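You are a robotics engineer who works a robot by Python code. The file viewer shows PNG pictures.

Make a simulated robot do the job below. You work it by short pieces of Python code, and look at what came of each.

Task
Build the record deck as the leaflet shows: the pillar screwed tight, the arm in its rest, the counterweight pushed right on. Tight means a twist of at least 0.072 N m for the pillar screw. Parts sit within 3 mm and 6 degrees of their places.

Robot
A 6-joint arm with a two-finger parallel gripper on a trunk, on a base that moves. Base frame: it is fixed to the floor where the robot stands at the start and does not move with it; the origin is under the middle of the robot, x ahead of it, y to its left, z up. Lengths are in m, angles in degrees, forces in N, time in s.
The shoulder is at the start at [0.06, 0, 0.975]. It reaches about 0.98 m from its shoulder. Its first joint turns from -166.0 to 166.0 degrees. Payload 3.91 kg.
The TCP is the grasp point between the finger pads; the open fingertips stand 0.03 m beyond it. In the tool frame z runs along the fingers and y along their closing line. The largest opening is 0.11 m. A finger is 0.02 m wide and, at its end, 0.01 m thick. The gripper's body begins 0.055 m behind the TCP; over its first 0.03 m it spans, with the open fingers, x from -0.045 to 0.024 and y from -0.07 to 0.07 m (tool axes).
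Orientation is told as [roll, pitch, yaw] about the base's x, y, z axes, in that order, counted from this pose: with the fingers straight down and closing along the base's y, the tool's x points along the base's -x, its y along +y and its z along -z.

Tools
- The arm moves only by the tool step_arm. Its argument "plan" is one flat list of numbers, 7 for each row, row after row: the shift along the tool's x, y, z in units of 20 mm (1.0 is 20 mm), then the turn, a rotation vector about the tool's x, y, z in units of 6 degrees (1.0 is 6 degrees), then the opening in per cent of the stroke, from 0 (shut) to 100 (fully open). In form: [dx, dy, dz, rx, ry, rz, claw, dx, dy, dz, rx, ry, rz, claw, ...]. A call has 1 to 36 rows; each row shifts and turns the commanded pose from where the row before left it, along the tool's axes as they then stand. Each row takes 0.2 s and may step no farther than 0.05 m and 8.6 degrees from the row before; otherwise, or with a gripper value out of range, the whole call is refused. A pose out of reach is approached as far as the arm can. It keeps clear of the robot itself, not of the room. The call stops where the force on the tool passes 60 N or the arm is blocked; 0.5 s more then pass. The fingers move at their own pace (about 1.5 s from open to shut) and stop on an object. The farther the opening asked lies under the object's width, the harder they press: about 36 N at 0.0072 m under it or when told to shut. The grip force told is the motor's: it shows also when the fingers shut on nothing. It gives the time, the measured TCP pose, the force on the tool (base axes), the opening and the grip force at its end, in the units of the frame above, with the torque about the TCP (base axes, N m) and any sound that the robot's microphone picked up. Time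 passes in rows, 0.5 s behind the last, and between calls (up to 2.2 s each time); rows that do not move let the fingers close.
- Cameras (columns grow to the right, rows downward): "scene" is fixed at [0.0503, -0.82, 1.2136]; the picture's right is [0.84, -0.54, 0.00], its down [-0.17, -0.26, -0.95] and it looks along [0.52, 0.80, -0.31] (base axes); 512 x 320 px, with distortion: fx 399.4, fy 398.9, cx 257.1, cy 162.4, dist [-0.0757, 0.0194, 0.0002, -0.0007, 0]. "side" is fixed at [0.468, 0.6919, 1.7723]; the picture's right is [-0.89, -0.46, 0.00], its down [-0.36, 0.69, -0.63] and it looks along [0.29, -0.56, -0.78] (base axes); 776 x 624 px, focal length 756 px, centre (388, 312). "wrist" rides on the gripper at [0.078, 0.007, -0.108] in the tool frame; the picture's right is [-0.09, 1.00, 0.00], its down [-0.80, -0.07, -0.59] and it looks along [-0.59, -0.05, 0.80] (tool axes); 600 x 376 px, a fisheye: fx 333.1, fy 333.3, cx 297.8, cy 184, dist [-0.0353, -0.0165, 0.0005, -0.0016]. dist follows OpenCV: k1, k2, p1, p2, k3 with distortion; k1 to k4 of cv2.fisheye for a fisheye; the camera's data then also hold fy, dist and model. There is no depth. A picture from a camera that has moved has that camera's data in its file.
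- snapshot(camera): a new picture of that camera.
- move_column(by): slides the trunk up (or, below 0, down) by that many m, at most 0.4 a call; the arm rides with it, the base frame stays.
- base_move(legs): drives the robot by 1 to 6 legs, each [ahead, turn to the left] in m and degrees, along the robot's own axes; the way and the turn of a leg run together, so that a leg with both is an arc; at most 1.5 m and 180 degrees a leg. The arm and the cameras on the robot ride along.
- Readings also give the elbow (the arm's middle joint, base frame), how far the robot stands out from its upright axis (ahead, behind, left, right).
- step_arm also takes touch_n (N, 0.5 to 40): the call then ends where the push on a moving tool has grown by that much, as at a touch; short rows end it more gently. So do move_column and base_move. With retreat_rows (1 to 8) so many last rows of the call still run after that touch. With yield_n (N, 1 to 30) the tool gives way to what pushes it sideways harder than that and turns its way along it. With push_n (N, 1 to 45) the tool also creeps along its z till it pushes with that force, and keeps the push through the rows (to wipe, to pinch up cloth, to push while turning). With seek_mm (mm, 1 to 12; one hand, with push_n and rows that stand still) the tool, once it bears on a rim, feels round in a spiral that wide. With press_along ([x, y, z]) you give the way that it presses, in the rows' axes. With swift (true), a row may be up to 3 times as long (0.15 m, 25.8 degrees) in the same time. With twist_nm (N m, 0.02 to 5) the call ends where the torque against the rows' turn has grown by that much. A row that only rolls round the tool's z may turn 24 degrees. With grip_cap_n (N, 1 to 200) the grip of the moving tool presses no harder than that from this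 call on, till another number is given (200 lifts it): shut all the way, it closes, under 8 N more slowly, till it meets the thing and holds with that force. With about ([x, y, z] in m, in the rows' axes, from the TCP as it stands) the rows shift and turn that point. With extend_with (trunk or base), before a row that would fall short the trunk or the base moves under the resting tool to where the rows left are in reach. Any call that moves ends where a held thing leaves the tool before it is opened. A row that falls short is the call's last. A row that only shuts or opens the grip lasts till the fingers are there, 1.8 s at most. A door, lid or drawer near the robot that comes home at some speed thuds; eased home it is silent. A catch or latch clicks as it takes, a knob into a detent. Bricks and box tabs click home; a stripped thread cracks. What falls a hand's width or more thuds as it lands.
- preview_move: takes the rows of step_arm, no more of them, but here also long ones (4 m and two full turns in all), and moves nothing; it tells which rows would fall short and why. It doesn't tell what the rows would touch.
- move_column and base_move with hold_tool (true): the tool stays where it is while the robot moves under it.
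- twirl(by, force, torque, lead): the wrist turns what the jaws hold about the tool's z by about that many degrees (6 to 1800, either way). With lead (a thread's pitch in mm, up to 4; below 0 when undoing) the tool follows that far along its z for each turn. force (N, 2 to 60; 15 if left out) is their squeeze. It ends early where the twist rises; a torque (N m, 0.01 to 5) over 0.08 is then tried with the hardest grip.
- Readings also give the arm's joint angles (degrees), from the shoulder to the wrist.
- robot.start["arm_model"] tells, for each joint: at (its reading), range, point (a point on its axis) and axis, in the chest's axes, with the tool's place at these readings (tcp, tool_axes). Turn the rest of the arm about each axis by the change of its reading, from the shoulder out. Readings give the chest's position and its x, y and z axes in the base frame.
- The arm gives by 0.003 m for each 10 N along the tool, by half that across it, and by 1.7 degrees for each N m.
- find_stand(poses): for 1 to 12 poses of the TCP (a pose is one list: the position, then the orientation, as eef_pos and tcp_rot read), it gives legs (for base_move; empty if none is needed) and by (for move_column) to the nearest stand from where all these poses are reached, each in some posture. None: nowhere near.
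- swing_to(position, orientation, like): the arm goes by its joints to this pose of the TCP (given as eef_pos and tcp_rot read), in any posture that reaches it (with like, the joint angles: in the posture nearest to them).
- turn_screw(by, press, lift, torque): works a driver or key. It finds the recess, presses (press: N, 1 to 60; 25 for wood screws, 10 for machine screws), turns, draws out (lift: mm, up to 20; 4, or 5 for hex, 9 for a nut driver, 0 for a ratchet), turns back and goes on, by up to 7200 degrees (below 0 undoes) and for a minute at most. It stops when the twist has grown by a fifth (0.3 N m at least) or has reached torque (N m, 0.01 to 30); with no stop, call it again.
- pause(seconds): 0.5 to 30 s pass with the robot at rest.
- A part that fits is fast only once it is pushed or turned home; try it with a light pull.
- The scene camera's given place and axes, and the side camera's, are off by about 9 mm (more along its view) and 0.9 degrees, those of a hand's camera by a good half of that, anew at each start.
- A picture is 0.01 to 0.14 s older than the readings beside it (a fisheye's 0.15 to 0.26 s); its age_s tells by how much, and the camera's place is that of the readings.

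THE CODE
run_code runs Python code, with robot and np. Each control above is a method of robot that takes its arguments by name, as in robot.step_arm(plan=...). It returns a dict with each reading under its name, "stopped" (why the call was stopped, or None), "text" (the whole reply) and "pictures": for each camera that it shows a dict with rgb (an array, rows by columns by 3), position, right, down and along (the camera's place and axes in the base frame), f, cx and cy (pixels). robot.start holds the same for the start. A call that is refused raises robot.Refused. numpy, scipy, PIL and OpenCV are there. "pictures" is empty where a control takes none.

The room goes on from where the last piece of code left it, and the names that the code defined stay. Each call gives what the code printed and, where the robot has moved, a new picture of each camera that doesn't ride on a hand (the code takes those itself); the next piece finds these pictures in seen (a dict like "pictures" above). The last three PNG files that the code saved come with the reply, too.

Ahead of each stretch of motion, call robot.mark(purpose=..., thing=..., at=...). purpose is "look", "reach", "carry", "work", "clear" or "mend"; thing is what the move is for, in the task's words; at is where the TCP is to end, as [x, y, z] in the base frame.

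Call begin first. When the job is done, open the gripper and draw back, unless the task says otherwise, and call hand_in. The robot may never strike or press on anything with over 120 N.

Request:
begin()

```text
The code runs in /workdir/runs/start0.
time_s: 0.0
eef_pos: [0.3699, 0.2149, 1.07]
tcp_rot: [0.0, 0.1, 0.0]
wrist_force: [-0.3, 0.2, -0.4]
ft_torque: [0.01, -0.03, -0.05]
finger_gap: 0.11
grip_force: 0.1
joint angles: [-34.8, -2.7, 0.0, 114.3, 0.0, 68.4, 34.8]
elbow: [0.0764, 0.0096, 1.3746]
trunk travel left (down, up): [-0.4, 0.21]
robot x, y, heading: [-0.0007, 0.0026, 0.2]
stands out: [0.424, 0.26, 0.285, 0.263]
chest position: [0.0007, 0.0009, 0.9743]
chest axes: [[1.0, 0.0, 0.0], [0.0, 1.0, 0.0], [0.0, 0.0, 1.0]]
at 0 s; pictures: scene, side
```

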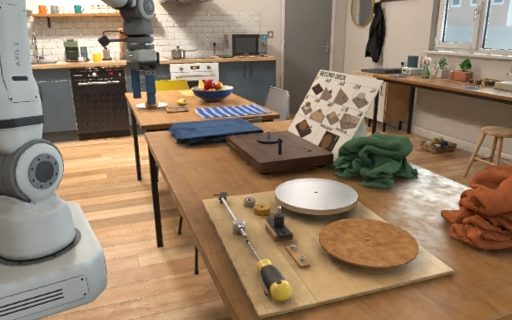

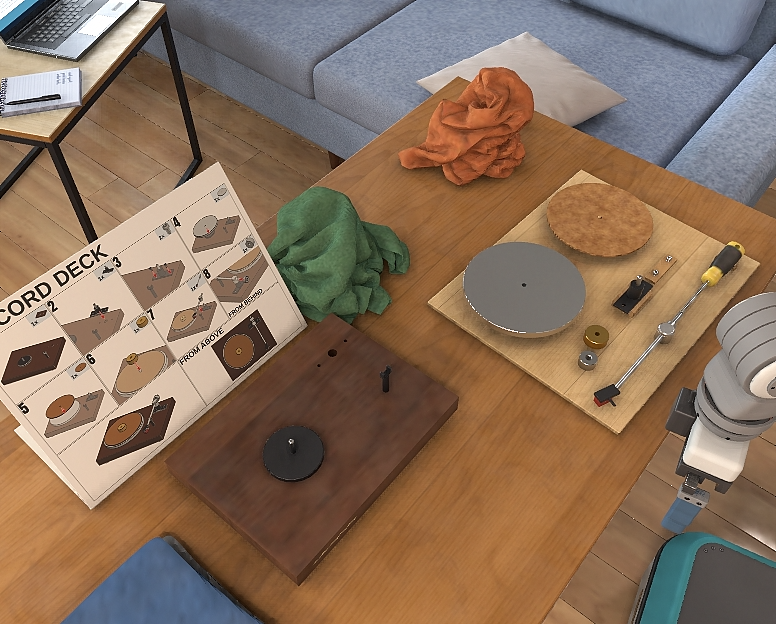

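```python
import cv2, os
from PIL import Image
print(robot.start.keys())
for k,v in robot.start.items():
    if k!='pictures': print(k, v)
for k,p in robot.start['pictures'].items():
    print(k, {a:b for a,b in p.items() if a!='rgb'})
w=robot.snapshot(camera='wrist')
print(w.keys())
print({a:b for a,b in w['pictures']['wrist'].items() if a!='rgb'})
def save(img,name,scale=1,box=None):
    if box: img=img[box[1]:box[3],box[0]:box[2]]
    if scale!=1: img=cv2.resize(img,None,fx=scale,fy=scale,interpolation=cv2.INTER_CUBIC)
    Image.fromarray(img).save(name)
S0=robot.start['pictures']
save(w['pictures']['wrist']['rgb'],'w.png',2)
save(S0['side']['rgb'],'a.png',4,(0,150,320,510))
save(S0['side']['rgb'],'b.png',4,(420,160,776,440))
```

```text
dict_keys(['stopped', 'text', 'time_s', 'eef_pos', 'tcp_rot', 'wrist_force', 'ft_torque', 'finger_gap', 'grip_force', 'joint angles', 'elbow', 'trunk travel left (down, up)', 'robot x, y, heading', 'stands out', 'chest position', 'chest axes', 'pictures', 'arm_model'])
stopped None
text time_s: 0.0
eef_pos: [0.3699, 0.2149, 1.07]
tcp_rot: [0.0, 0.1, 0.0]
wrist_force: [-0.3, 0.2, -0.4]
ft_torque: [0.01, -0.03, -0.05]
finger_gap: 0.11
grip_force: 0.1
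joint angles: [-34.8, -2.7, 0.0, 114.3, 0.0, 68.4, 34.8]
elbow: [0.0764, 0.0096, 1.3746]
trunk travel left (down, up): [-0.4, 0.21]
robot x, y, heading: [-0.0007, 0.0026, 0.2]
stands out: [0.424, 0.26, 0.285, 0.263]
chest position: [0.0007, 0.0009, 0.9743]
chest axes: [[1.0, 0.0, 0.0], [0.0, 1.0, 0.0], [0.0, 0.0, 1.0]]
time_s 0.0
eef_pos [0.3699, 0.2149, 1.07]
tcp_rot [0.0, 0.1, 0.0]
wrist_force [-0.3, 0.2, -0.4]
ft_torque [0.01, -0.03, -0.05]
finger_gap 0.11
grip_force 0.1
joint angles [-34.8, -2.7, 0.0, 114.3, 0.0, 68.4, 34.8]
elbow [0.0764, 0.0096, 1.3746]
trunk travel left (down, up) [-0.4, 0.21]
robot x, y, heading [-0.0007, 0.0026, 0.2]
stands out [0.424, 0.26, 0.285, 0.263]
chest position [0.0007, 0.0009, 0.9743]
chest axes [[1.0, 0.0, 0.0], [0.0, 1.0, 0.0], [0.0, 0.0, 1.0]]
arm_model {'at': [-34.8, -2.68, 0.0, 114.31, 0.0, 68.37, 34.8], 'range': [[-164.0, 164.0], [-84.0, 118.0], [0.0, 0.0], [2.0, 147.0], [-164.0, 164.0], [-115.0, 115.0], [-172.0, 172.0]], 'point': [[0.06, 0.0, -0.1598], [0.06, 0.0, 0.0002], [0.0554, -0.0032, 0.12], [0.0756, 0.0108, 0.4015], [0.1774, 0.0816, 0.393], [0.3695, 0.2151, 0.3003], [0.3695, 0.2151, 0.2303]], 'axis': [[0.0, 0.0, -1.0], [-0.5708, 0.8211, 0.0], [0.0, 0.0, 0.0], [-0.5708, 0.8211, 0.0], [0.7633, 0.5306, -0.3685], [-0.5708, 0.8211, 0.0], [0.0001, 0.0, -1.0]], 'slides': [False, False, False, False, False, False, False], 'tcp': [0.3695, 0.2151, 0.0953], 'tool_axes': [[-1.0, -0.0001, -0.0001], [-0.0001, 1.0, 0.0], [0.0001, 0.0, -1.0]]}
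scene {'position': array([ 0.0503, -0.82  ,  1.2136]), 'right': array([ 0.84  , -0.5426,  0.    ]), 'down': array([-0.1677, -0.2596, -0.951 ]), 'along': array([ 0.516 ,  0.7988, -0.3091]), 'f': 399.4, 'cx': 257.1, 'cy': 162.4, 'fy': 398.9, 'dist': array([-0.0757,  0.0194,  0.0002, -0.0007,  0.    ]), 'model': 'radial', 'age_s': 0.104}
wrist {'position': array([0.2905, 0.221 , 1.1778]), 'right': array([8.87e-02, 9.96e-01, 1.00e-04]), 'down': array([ 0.8013, -0.0713,  0.594 ]), 'along': array([ 0.5917, -0.0525, -0.8045]), 'f': 333.1, 'cx': 297.8, 'cy': 184.0, 'fy': 333.3, 'dist': array([-0.0353, -0.0165,  0.0005, -0.0016]), 'model': 'fisheye', 'age_s': 0.26}
side {'position': array([0.468 , 0.6919, 1.7723]), 'right': array([-0.8869, -0.4619,  0.    ]), 'down': array([-0.3581,  0.6876, -0.6317]), 'along': array([ 0.2917, -0.5602, -0.7752]), 'f': 756.4, 'cx': 388.0, 'cy': 312.0, 'age_s': 0.084}
dict_keys(['stopped', 'text', 'taken', 'pictures'])
{'position': array([0.2905, 0.221 , 1.1778]), 'right': array([8.87e-02, 9.96e-01, 1.00e-04]), 'down': array([ 0.8013, -0.0713,  0.594 ]), 'along': array([ 0.5917, -0.0525, -0.8045]), 'f': 333.1, 'cx': 297.8, 'cy': 184.0, 'fy': 333.3, 'dist': array([-0.0353, -0.0165,  0.0005, -0.0016]), 'model': 'fisheye', 'age_s': 0.26}
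at 0 s; pictures: w.png, a.png, b.png
```

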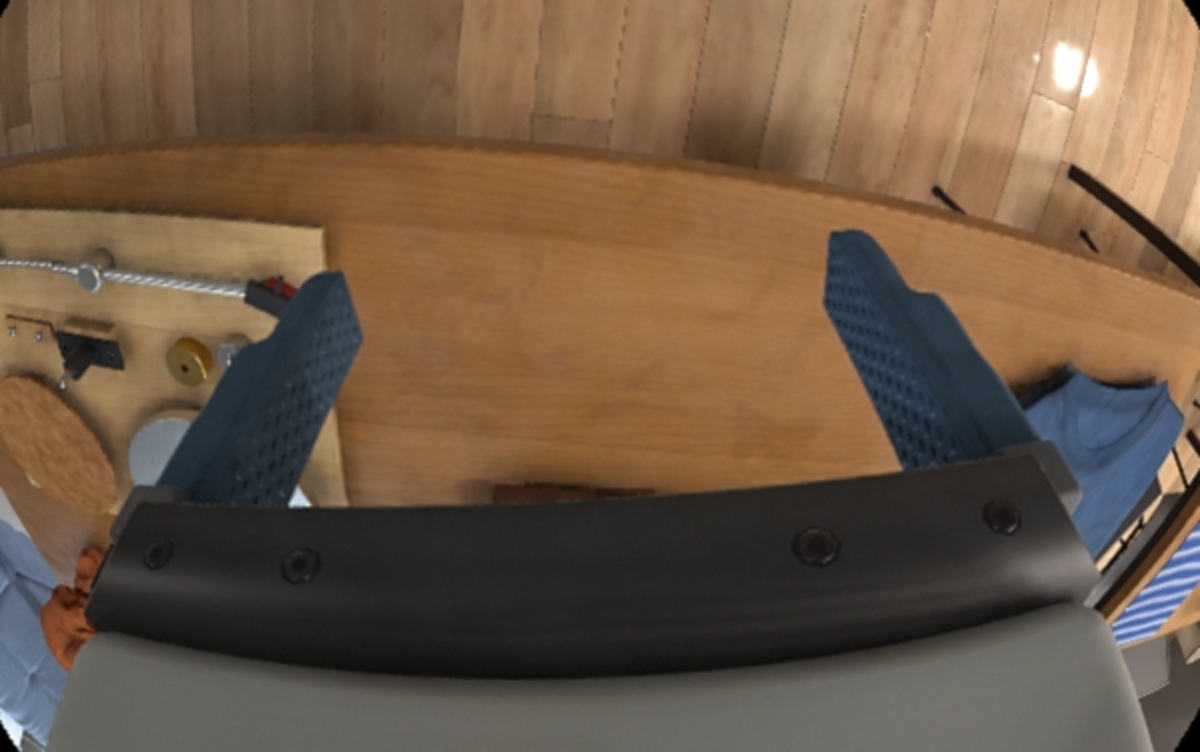

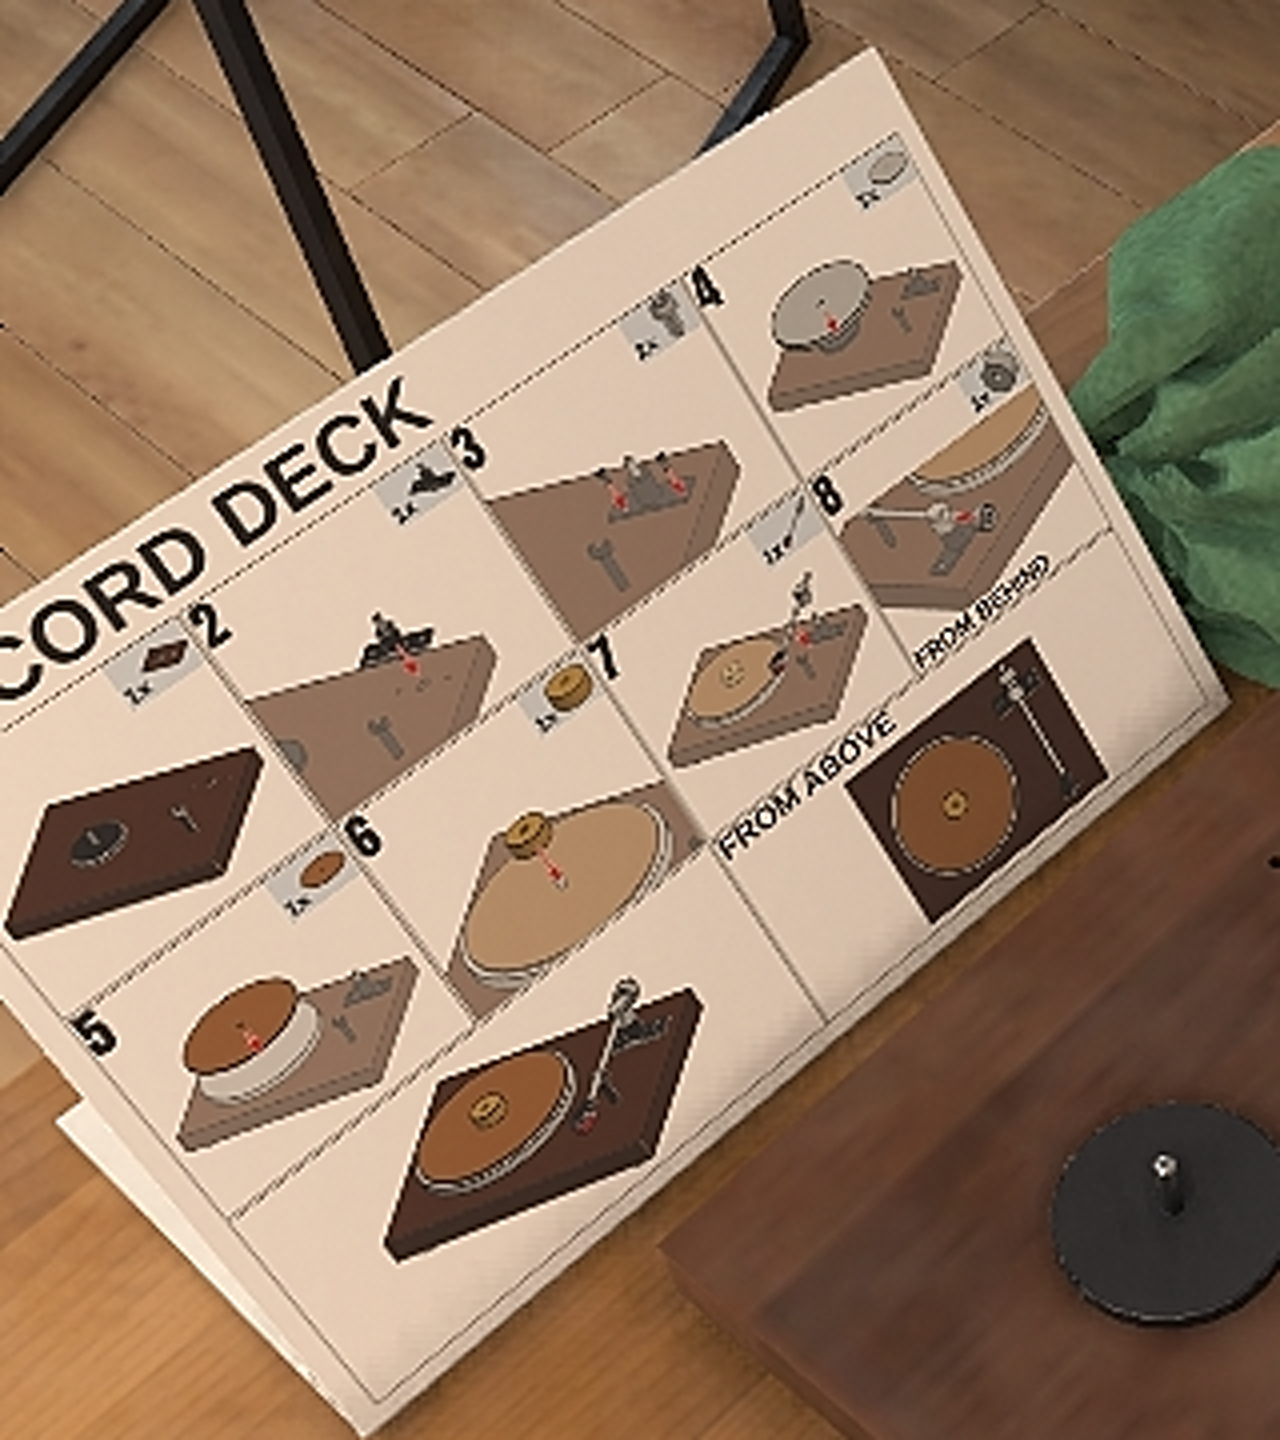

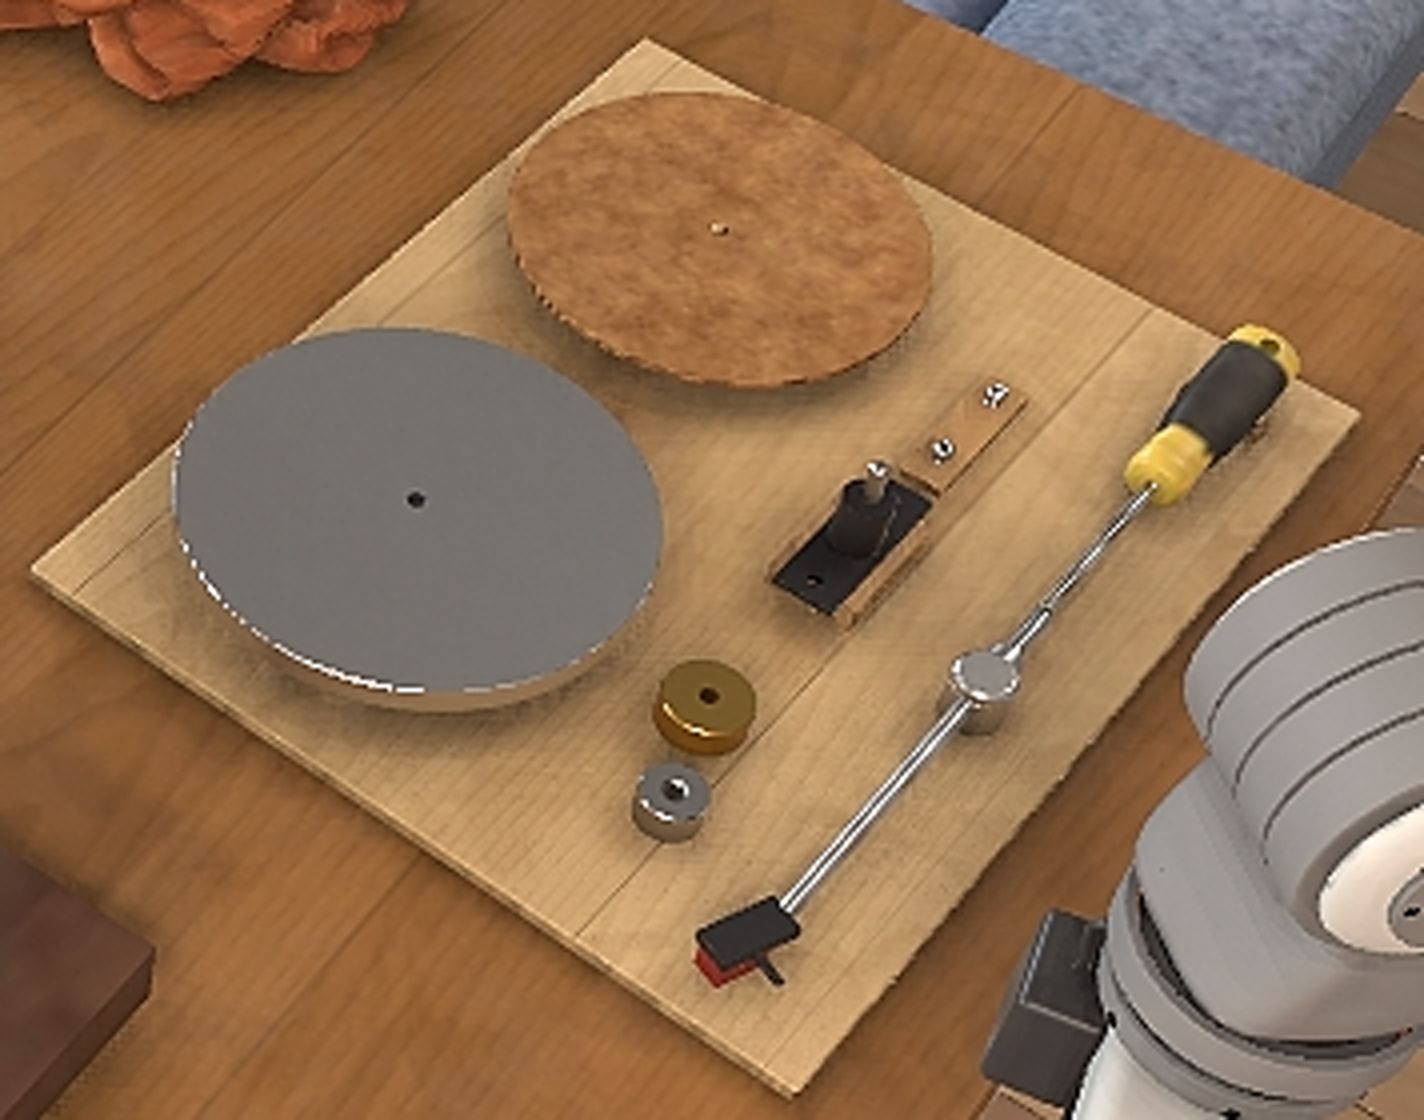

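```python
def snap(cam,n=1):
    ims=[]
    for i in range(n):
        p=robot.snapshot(camera=cam)['pictures'][cam]
        ims.append(p['rgb'].astype(np.float32))
    p=dict(p); p['rgb']=np.clip(np.mean(ims,0)+.5,0,255).astype(np.uint8)
    return p
sc0=snap('scene',6); sd0=snap('side',6); wr0=snap('wrist',4)
def zoom(p,box,scale,name,grid=10,gamma=1.0):
    img=p['rgb'] if isinstance(p,dict) else p
    x0,y0,x1,y1=box
    c=img[y0:y1,x0:x1]
    if gamma!=1: c=(255*(c/255.)**gamma).astype(np.uint8)
    c=cv2.resize(c,None,fx=scale,fy=scale,interpolation=cv2.INTER_CUBIC).copy()
    if grid:
        for x in range((x0//grid+1)*grid,x1,grid):
            X=int((x-x0+.5)*scale); cv2.line(c,(X,0),(X,8),(0,255,255),1); cv2.putText(c,str(x),(X-12,20),0,.35,(0,255,255),1)
        for y in range((y0//grid+1)*grid,y1,grid):
            Y=int((y-y0+.5)*scale); cv2.line(c,(0,Y),(8,Y),(0,255,255),1); cv2.putText(c,str(y),(10,Y+4),0,.35,(0,255,255),1)
    Image.fromarray(c).save(name); return c
zoom(sc0,(195,170,345,320),8,'a.png')
zoom(sc0,(215,60,390,190),7,'b.png')
zoom(sd0,(160,300,470,600),4,'c.png',20,0.7);
```

```text
at 0 s; pictures: a.png, b.png, c.png
```

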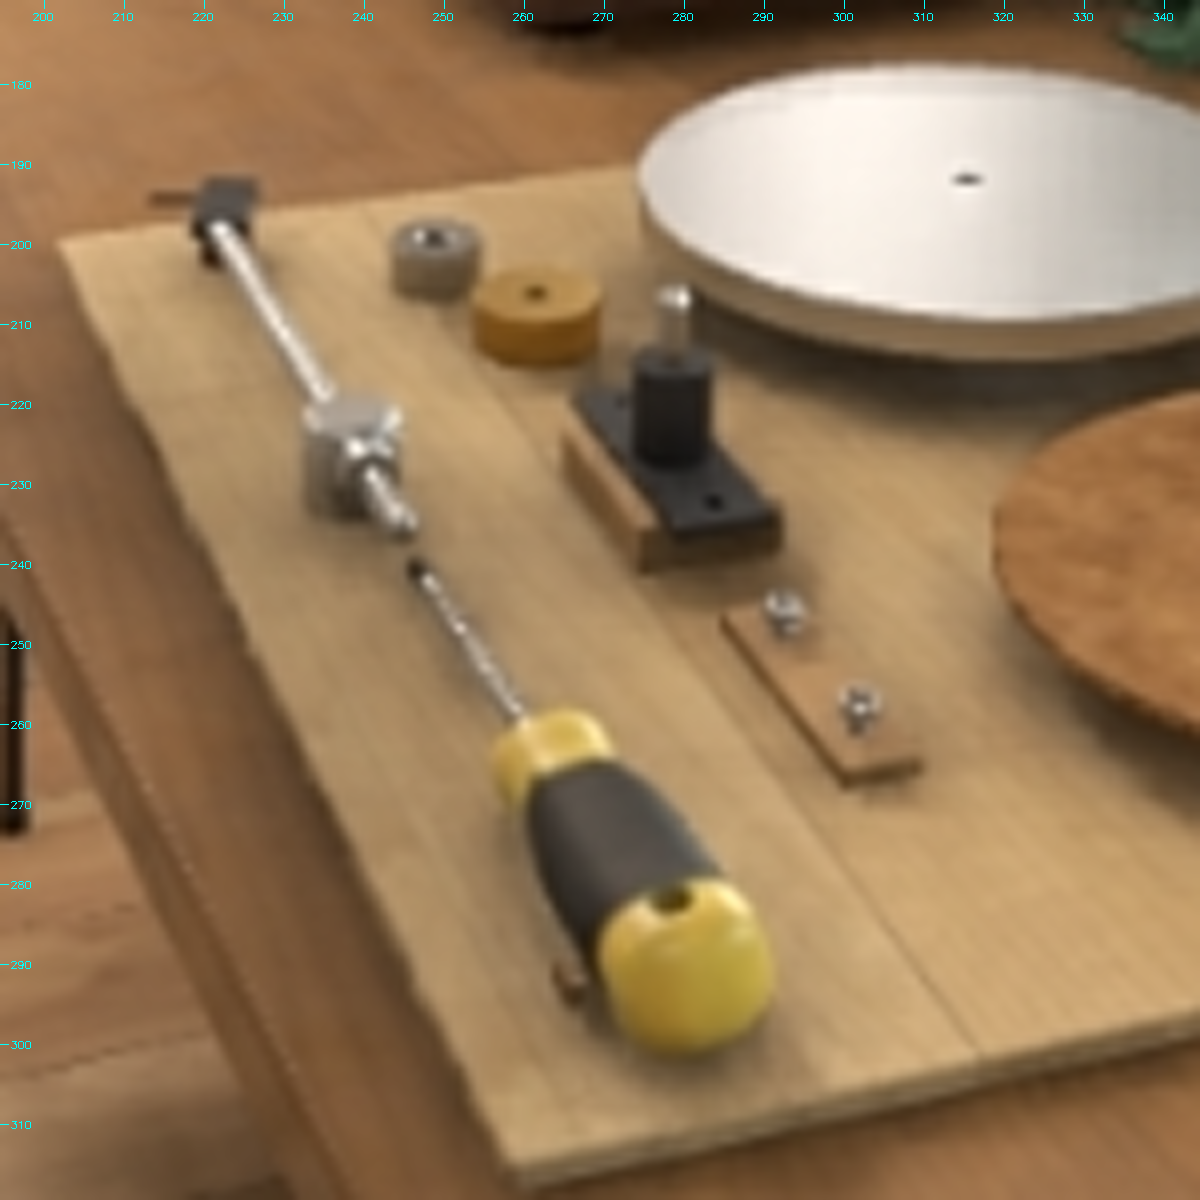

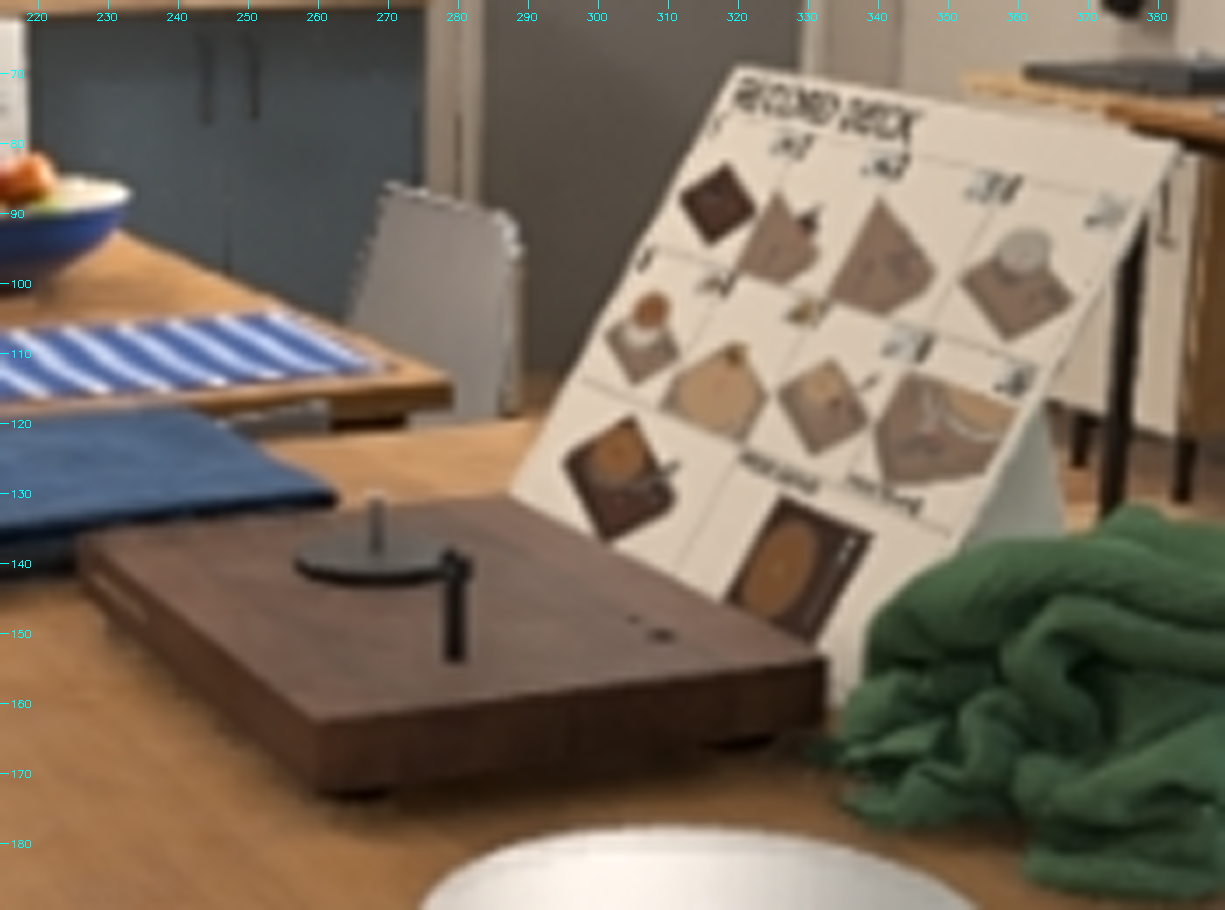

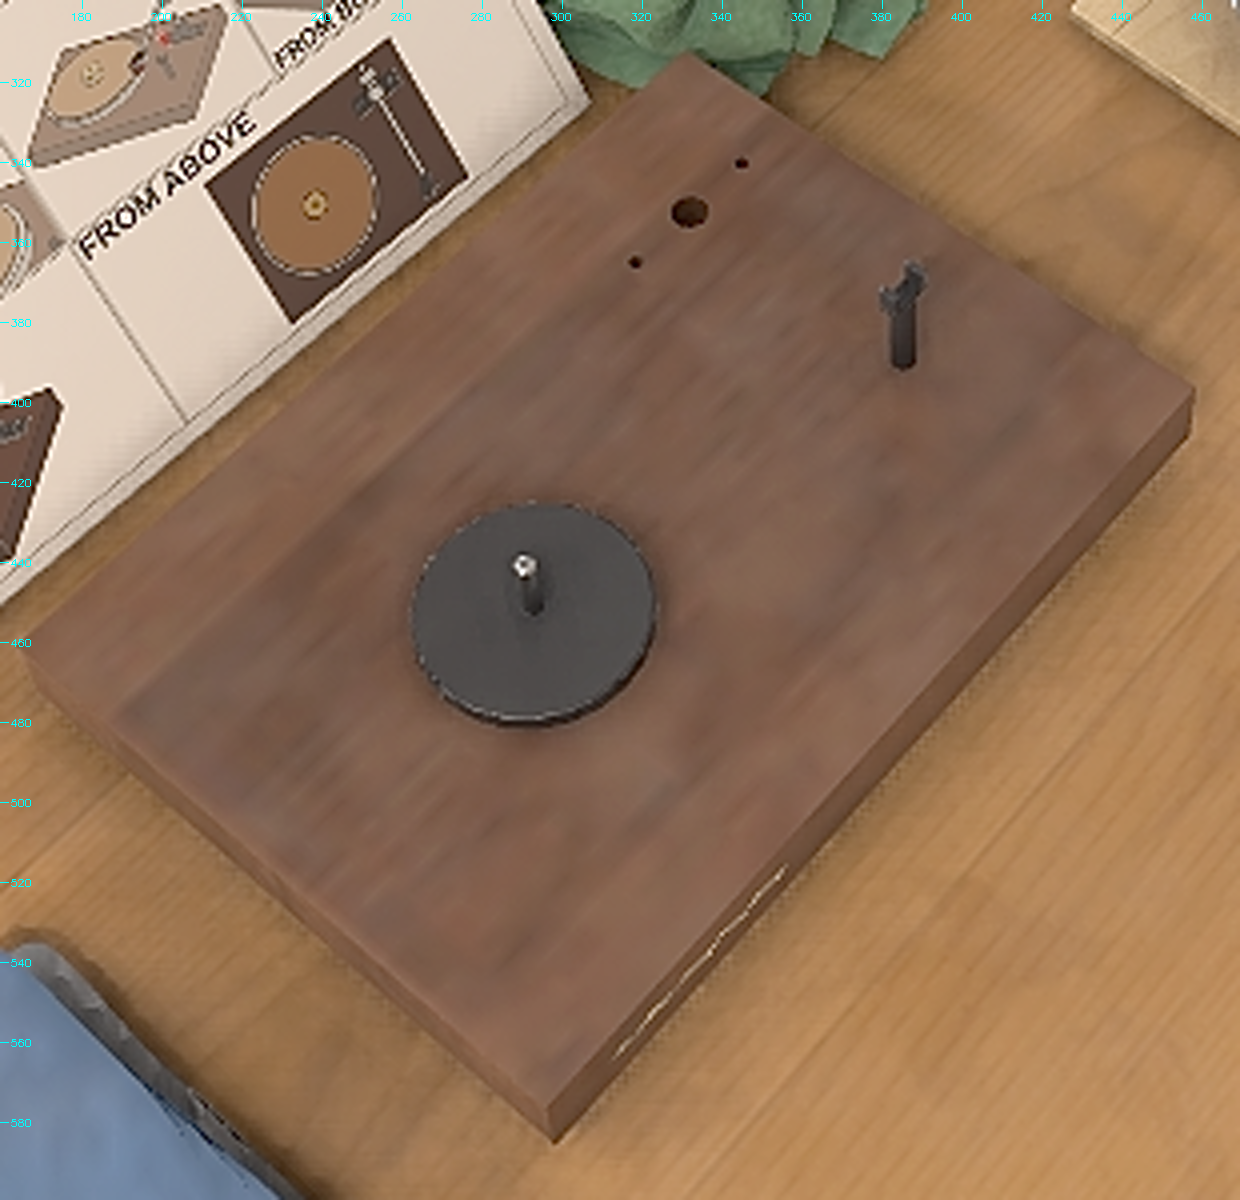

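```python
from scipy.spatial.transform import Rotation as Rot
from scipy.optimize import least_squares
np.set_printoptions(precision=4,suppress=True,linewidth=150)
def camR(p): return np.array([p['right'],p['down'],p['along']],float)
def KD(p): return np.array([[p['f'],0,p['cx']],[0,p.get('fy',p['f']),p['cy']],[0,0,1.]]), np.array(p.get('dist',np.zeros(5)),float)
def ray(p,uv):
    K,D=KD(p); a=np.array(uv,float).reshape(-1,1,2)
    if p.get('model')=='fisheye': n=cv2.fisheye.undistortPoints(a,K,D)
    else: n=cv2.undistortPoints(a,K,D)
    n=n.reshape(-1,2); d=np.c_[n,np.ones(len(n))]@camR(p); d/=np.linalg.norm(d,axis=1)[:,None]
    return d[0] if np.ndim(uv)==1 else d
def proj(p,X):
    K,D=KD(p); Xc=(np.atleast_2d(X)-p['position'])@camR(p).T
    if p.get('model')=='fisheye':
        r=np.hypot(Xc[:,0],Xc[:,1]); th=np.arctan2(r,Xc[:,2]); td=th*(1+D[0]*th**2+D[1]*th**4+D[2]*th**6+D[3]*th**8)
        s=td/np.maximum(r,1e-12); uv=np.c_[K[0,0]*Xc[:,0]*s+K[0,2],K[1,1]*Xc[:,1]*s+K[1,2]]
    else: uv=cv2.projectPoints(Xc.reshape(-1,1,3),np.zeros(3),np.zeros(3),K,D)[0].reshape(-1,2)
    return uv[0] if np.ndim(X)==1 else uv
def tri(*obs):
    A=np.zeros((3,3)); b=np.zeros(3)
    for p,uv in obs:
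        d=ray(p,uv); M=np.eye(3)-np.outer(d,d); A+=M; b+=M@p['position']
    X=np.linalg.solve(A,b)
    return X,[np.round(proj(p,X)-uv,1) for p,uv in obs]
def onz(p,uv,z):
    d=ray(p,uv); return p['position']+d*((z-p['position'][2])/d[...,2])[...,None]
def zs(X,Y,box,s): return (box[0]+X/s-.5, box[1]+Y/s-.5)
A=lambda X,Y: zs(X,Y,(195,170),8); B=lambda X,Y: zs(X,Y,(215,60),7); C=lambda X,Y: zs(X,Y,(160,300),4); Dd=lambda X,Y: zs(X,Y,(420,160),4)
pts={'plat_hole':(A(966,179),Dd(416,499)),'cw':(A(435,237),Dd(674,790)),'puck':(A(536,292),Dd(708,695)),'pin':(A(675,293),Dd(877,468)),
'scr1':(A(785,607),Dd(941,447)),'scr2':(A(860,703),Dd(995,393)),'hub':(A(353,415),Dd(985,675)),'boardNL':(A(57,243),Dd(797,1090)),'boardNR':(A(515,1168),Dd(1360,412)),
'pilhole':(A(623,400),Dd(815,580)),'drvhole':(A(673,898),Dd(1270,345)),'drvneck':(A(523,722),Dd(1152,490)),
'spindle':(B(377,499),C(524,565)),'deckNR':(B(318,722),C(1196,389)),'deckFR':(B(826,657),C(686,52)),'deckNL':(B(77,540),C(550,1105)),'deckFL':(B(505,493),C(20,655)),'bighole':(B(661,635),C(690,212)),'smallL':(B(634,620),C(635,262)),'restbase':(B(456,658),C(903,361)),
'leafTR':(B(1182,143),(218,161.5)),'mat':((368,238.5),Dd(719,229))}
P0={}
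for k,(a,b) in pts.items():
    X,e=tri((sc0,a),(sd0,b)); P0[k]=X; print(k,X,e)
# leaflet
TR=onz(sd0,(218,161.5),P0['leafTR'][2])
src=np.float32([[218,161.5],[307,326],[91,508],[-45,318]])
Hh=cv2.getPerspectiveTransform(src,np.float32([[1500,0],[1500,1100],[0,1100],[0,0]]))
Image.fromarray(cv2.warpPerspective(sd0['rgb'],Hh,(1500,1100),flags=cv2.INTER_CUBIC)).save('a.png')
zoom(sd0,(570,230,760,420),7,'b.png');
```

```text
plat_hole [ 0.6532 -0.1387  0.8428] [array([-2. ,  1.2]), array([-1.6, -2.9])]
cw [ 0.5141 -0.0567  0.8277] [array([-1.9,  0.8]), array([-2.1, -2.5])]
puck [ 0.5169 -0.1076  0.8278] [array([-2.1,  0.9]), array([-2.1, -2.6])]
pin [ 0.4902 -0.2118  0.8731] [array([-2.5,  1.2]), array([-2.1, -2.8])]
scr1 [ 0.4705 -0.2858  0.8234] [array([-2.7,  1.2]), array([-2. , -2.7])]
scr2 [ 0.4584 -0.3288  0.8226] [array([-3. ,  1.4]), array([-2.1, -2.8])]
hub [ 0.4236 -0.1608  0.8356] [array([-2.6,  0.9]), array([-2.6, -2.7])]
boardNL [0.433  0.0393 0.8104] [array([-1.8,  0.5]), array([-2.3, -2.2])]
boardNR [ 0.3152 -0.4043  0.8089] [array([-3.9,  1.4]), array([-2.7, -2.5])]
pilhole [ 0.4959 -0.1827  0.8297] [array([-2. ,  0.9]), array([-1.8, -2.3])]
drvhole [ 0.3618 -0.3893  0.8424] [array([-3.6,  1.5]), array([-2.4, -2.7])]
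drvneck [ 0.3865 -0.2985  0.8268] [array([-3.1,  1.2]), array([-2.5, -2.6])]
spindle [0.8188 0.3039 0.8854] [array([-1.1,  0.6]), array([-1.6, -2.7])]
deckNR [0.6574 0.1137 0.8484] [array([-1.7,  0.8]), array([-2.1, -3.1])]
deckFR [0.8991 0.0633 0.8497] [array([-1.3,  0.9]), array([-1.3, -2.9])]
deckNL [0.725  0.4445 0.8481] [array([-0.8,  0.3]), array([-1.5, -2.1])]
deckFL [0.9671 0.3958 0.8502] [array([-1.2,  0.8]), array([-1.9, -3.7])]
bighole [0.8584 0.1304 0.8501] [array([-1.3,  0.9]), array([-1.5, -3. ])]
smallL [0.8657 0.1591 0.8491] [array([-1.4,  0.9]), array([-1.6, -3.2])]
restbase [0.7567 0.1525 0.85  ] [array([-1.6,  0.9]), array([-2. , -3.4])]
leafTR [1.0841 0.0423 1.0691] [array([-1.4,  1.6]), array([-1.2, -4.5])]
mat [ 0.5938 -0.3617  0.8342] [array([-3.2,  1.9]), array([-1.8, -3.5])]
at 0 s; pictures: a.png, b.png
```

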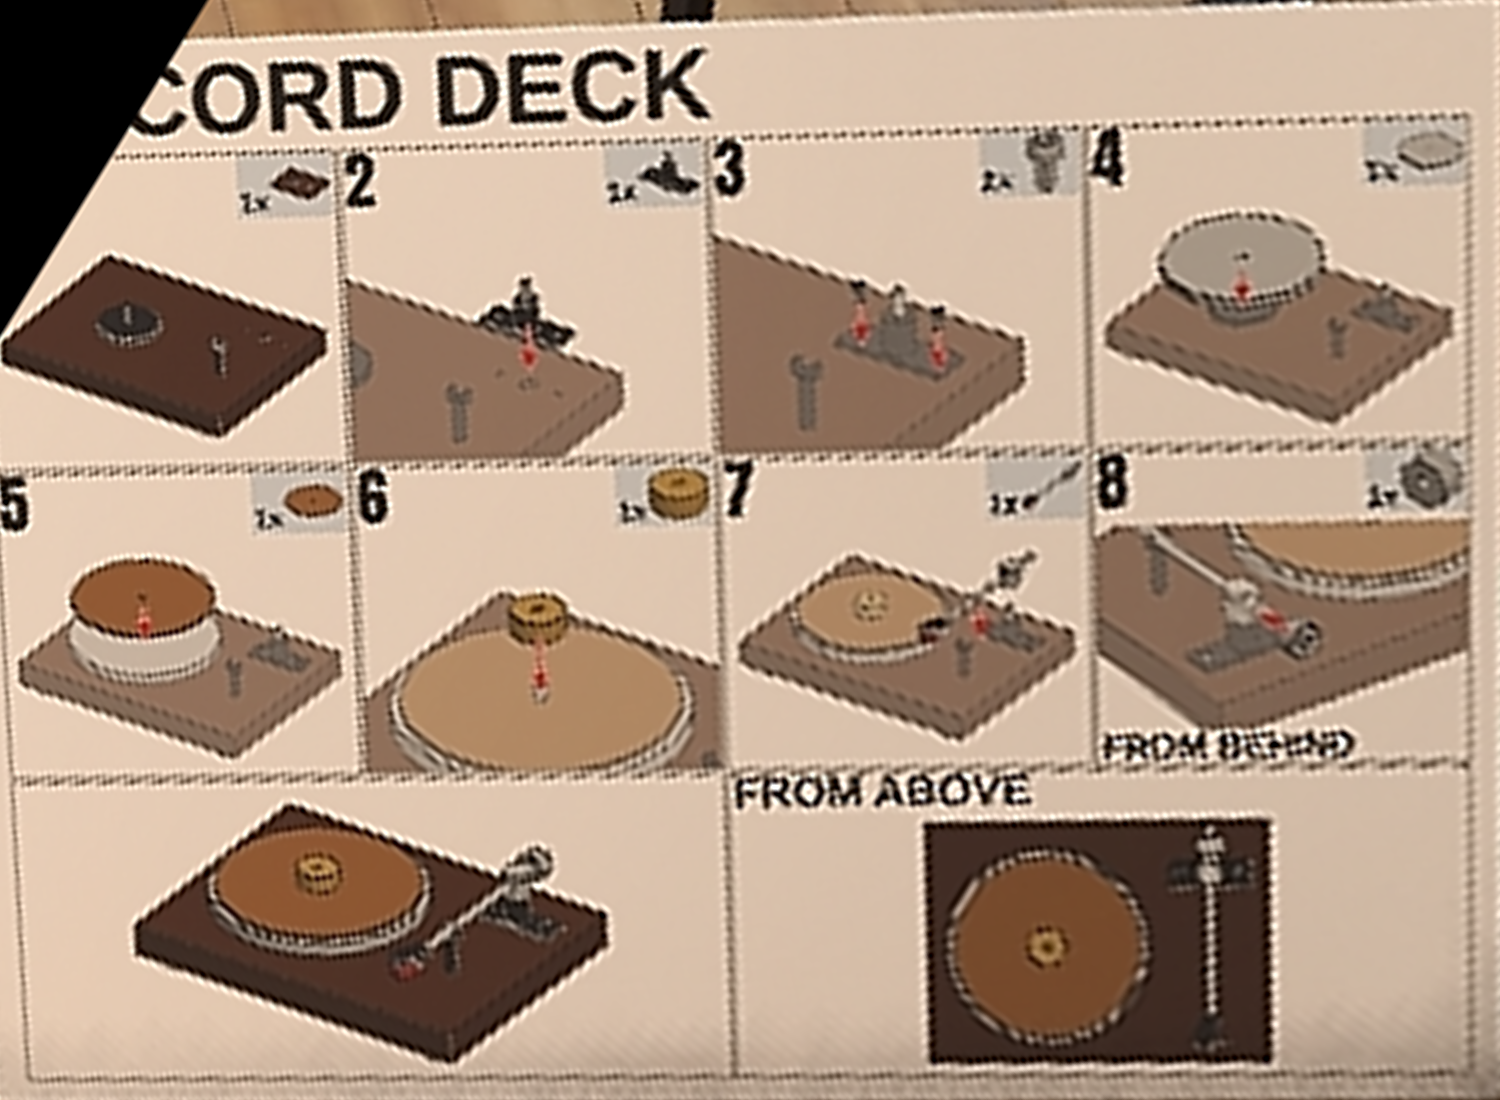

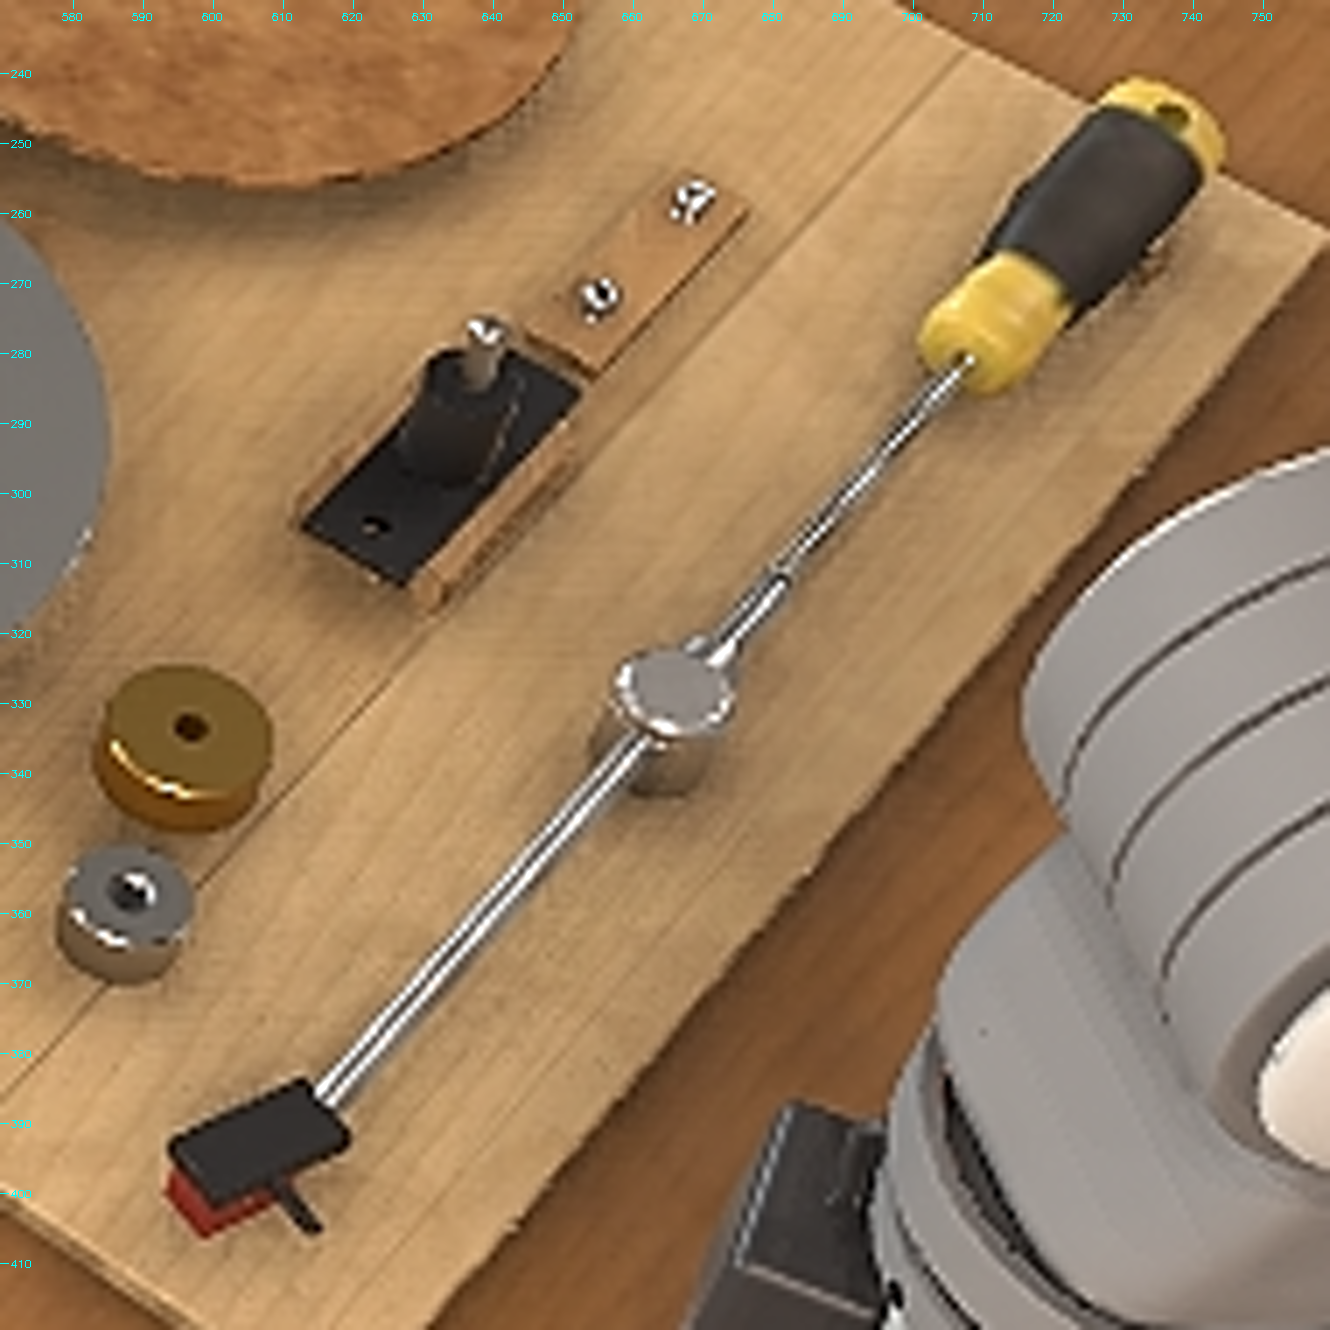

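```python
zoom(sc0,(90,0,200,120),10,'a.png',10,0.7)
zoom(sc0,(265,170,460,290),7,'b.png',10,0.8)
zoom(sd0,(630,370,776,624),5,'c.png',10,0.8)
for n,uv in dict(edge1=(545,622),edge2=(668,432),far=(457,77),right=(776,212),leafBR=(307,326),leafBL=(91,508),green=(350,315),green2=(408,262),blue=(165,537),orange=(460,183)).items():
    print(n,onz(sd0,uv,0.80))
print('platter',[onz(sd0,uv,0.843) for uv in [(463,283),(585.5,290),(520,241.5),(527,332)]])
print('mat',[onz(sd0,uv,0.834) for uv in [(546.5,213),(653,223),(595,182.5),(605,256)]])
print('sub',[onz(sd0,uv,0.859) for uv in [(262.5,452),(323.5,450),(293,453)]])
for uv in [(146,135),(175,200),(205,260),(232,318)]: print('sc edge',onz(sc0,uv,0.80))
for uv in [(160,245),(197,273)]: print('leg',onz(sc0,uv,0.0))
```

```text
edge1 [0.4312 0.34   0.8   ]
edge2 [0.3642 0.001  0.8   ]
far [ 1.0089 -0.6785  0.8   ]
right [ 0.3051 -0.5564  0.8   ]
leafBR [0.9376 0.0765 0.8   ]
leafBL [1.0346 0.4841 0.8   ]
green [0.8866 0.0239 0.8   ]
green2 [ 0.855  -0.1272  0.8   ]
blue [0.9189 0.4703 0.8   ]
orange [ 0.8589 -0.359   0.8   ]
platter [array([ 0.7371, -0.0906,  0.843 ]), array([ 0.5546, -0.1686,  0.843 ]), array([ 0.6889, -0.2226,  0.843 ]), array([ 0.6079, -0.0438,  0.843 ])]
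mat [array([ 0.6749, -0.3202,  0.834 ]), array([ 0.4989, -0.383 ,  0.834 ]), array([ 0.6231, -0.4395,  0.834 ]), array([ 0.5501, -0.266 ,  0.834 ])]
sub [array([0.8494, 0.3271, 0.859 ]), array([0.7777, 0.2864, 0.859 ]), array([0.812 , 0.3094, 0.859 ])]
sc edge [0.5476 0.8259 0.8   ]
sc edge [0.3891 0.0985 0.8   ]
sc edge [ 0.328  -0.2061  0.8   ]
sc edge [ 0.29   -0.3783  0.8   ]
leg [0.7089 1.2787 0.    ]
leg [0.7724 0.8875 0.    ]
at 0 s; pictures: a.png, b.png, c.png
```

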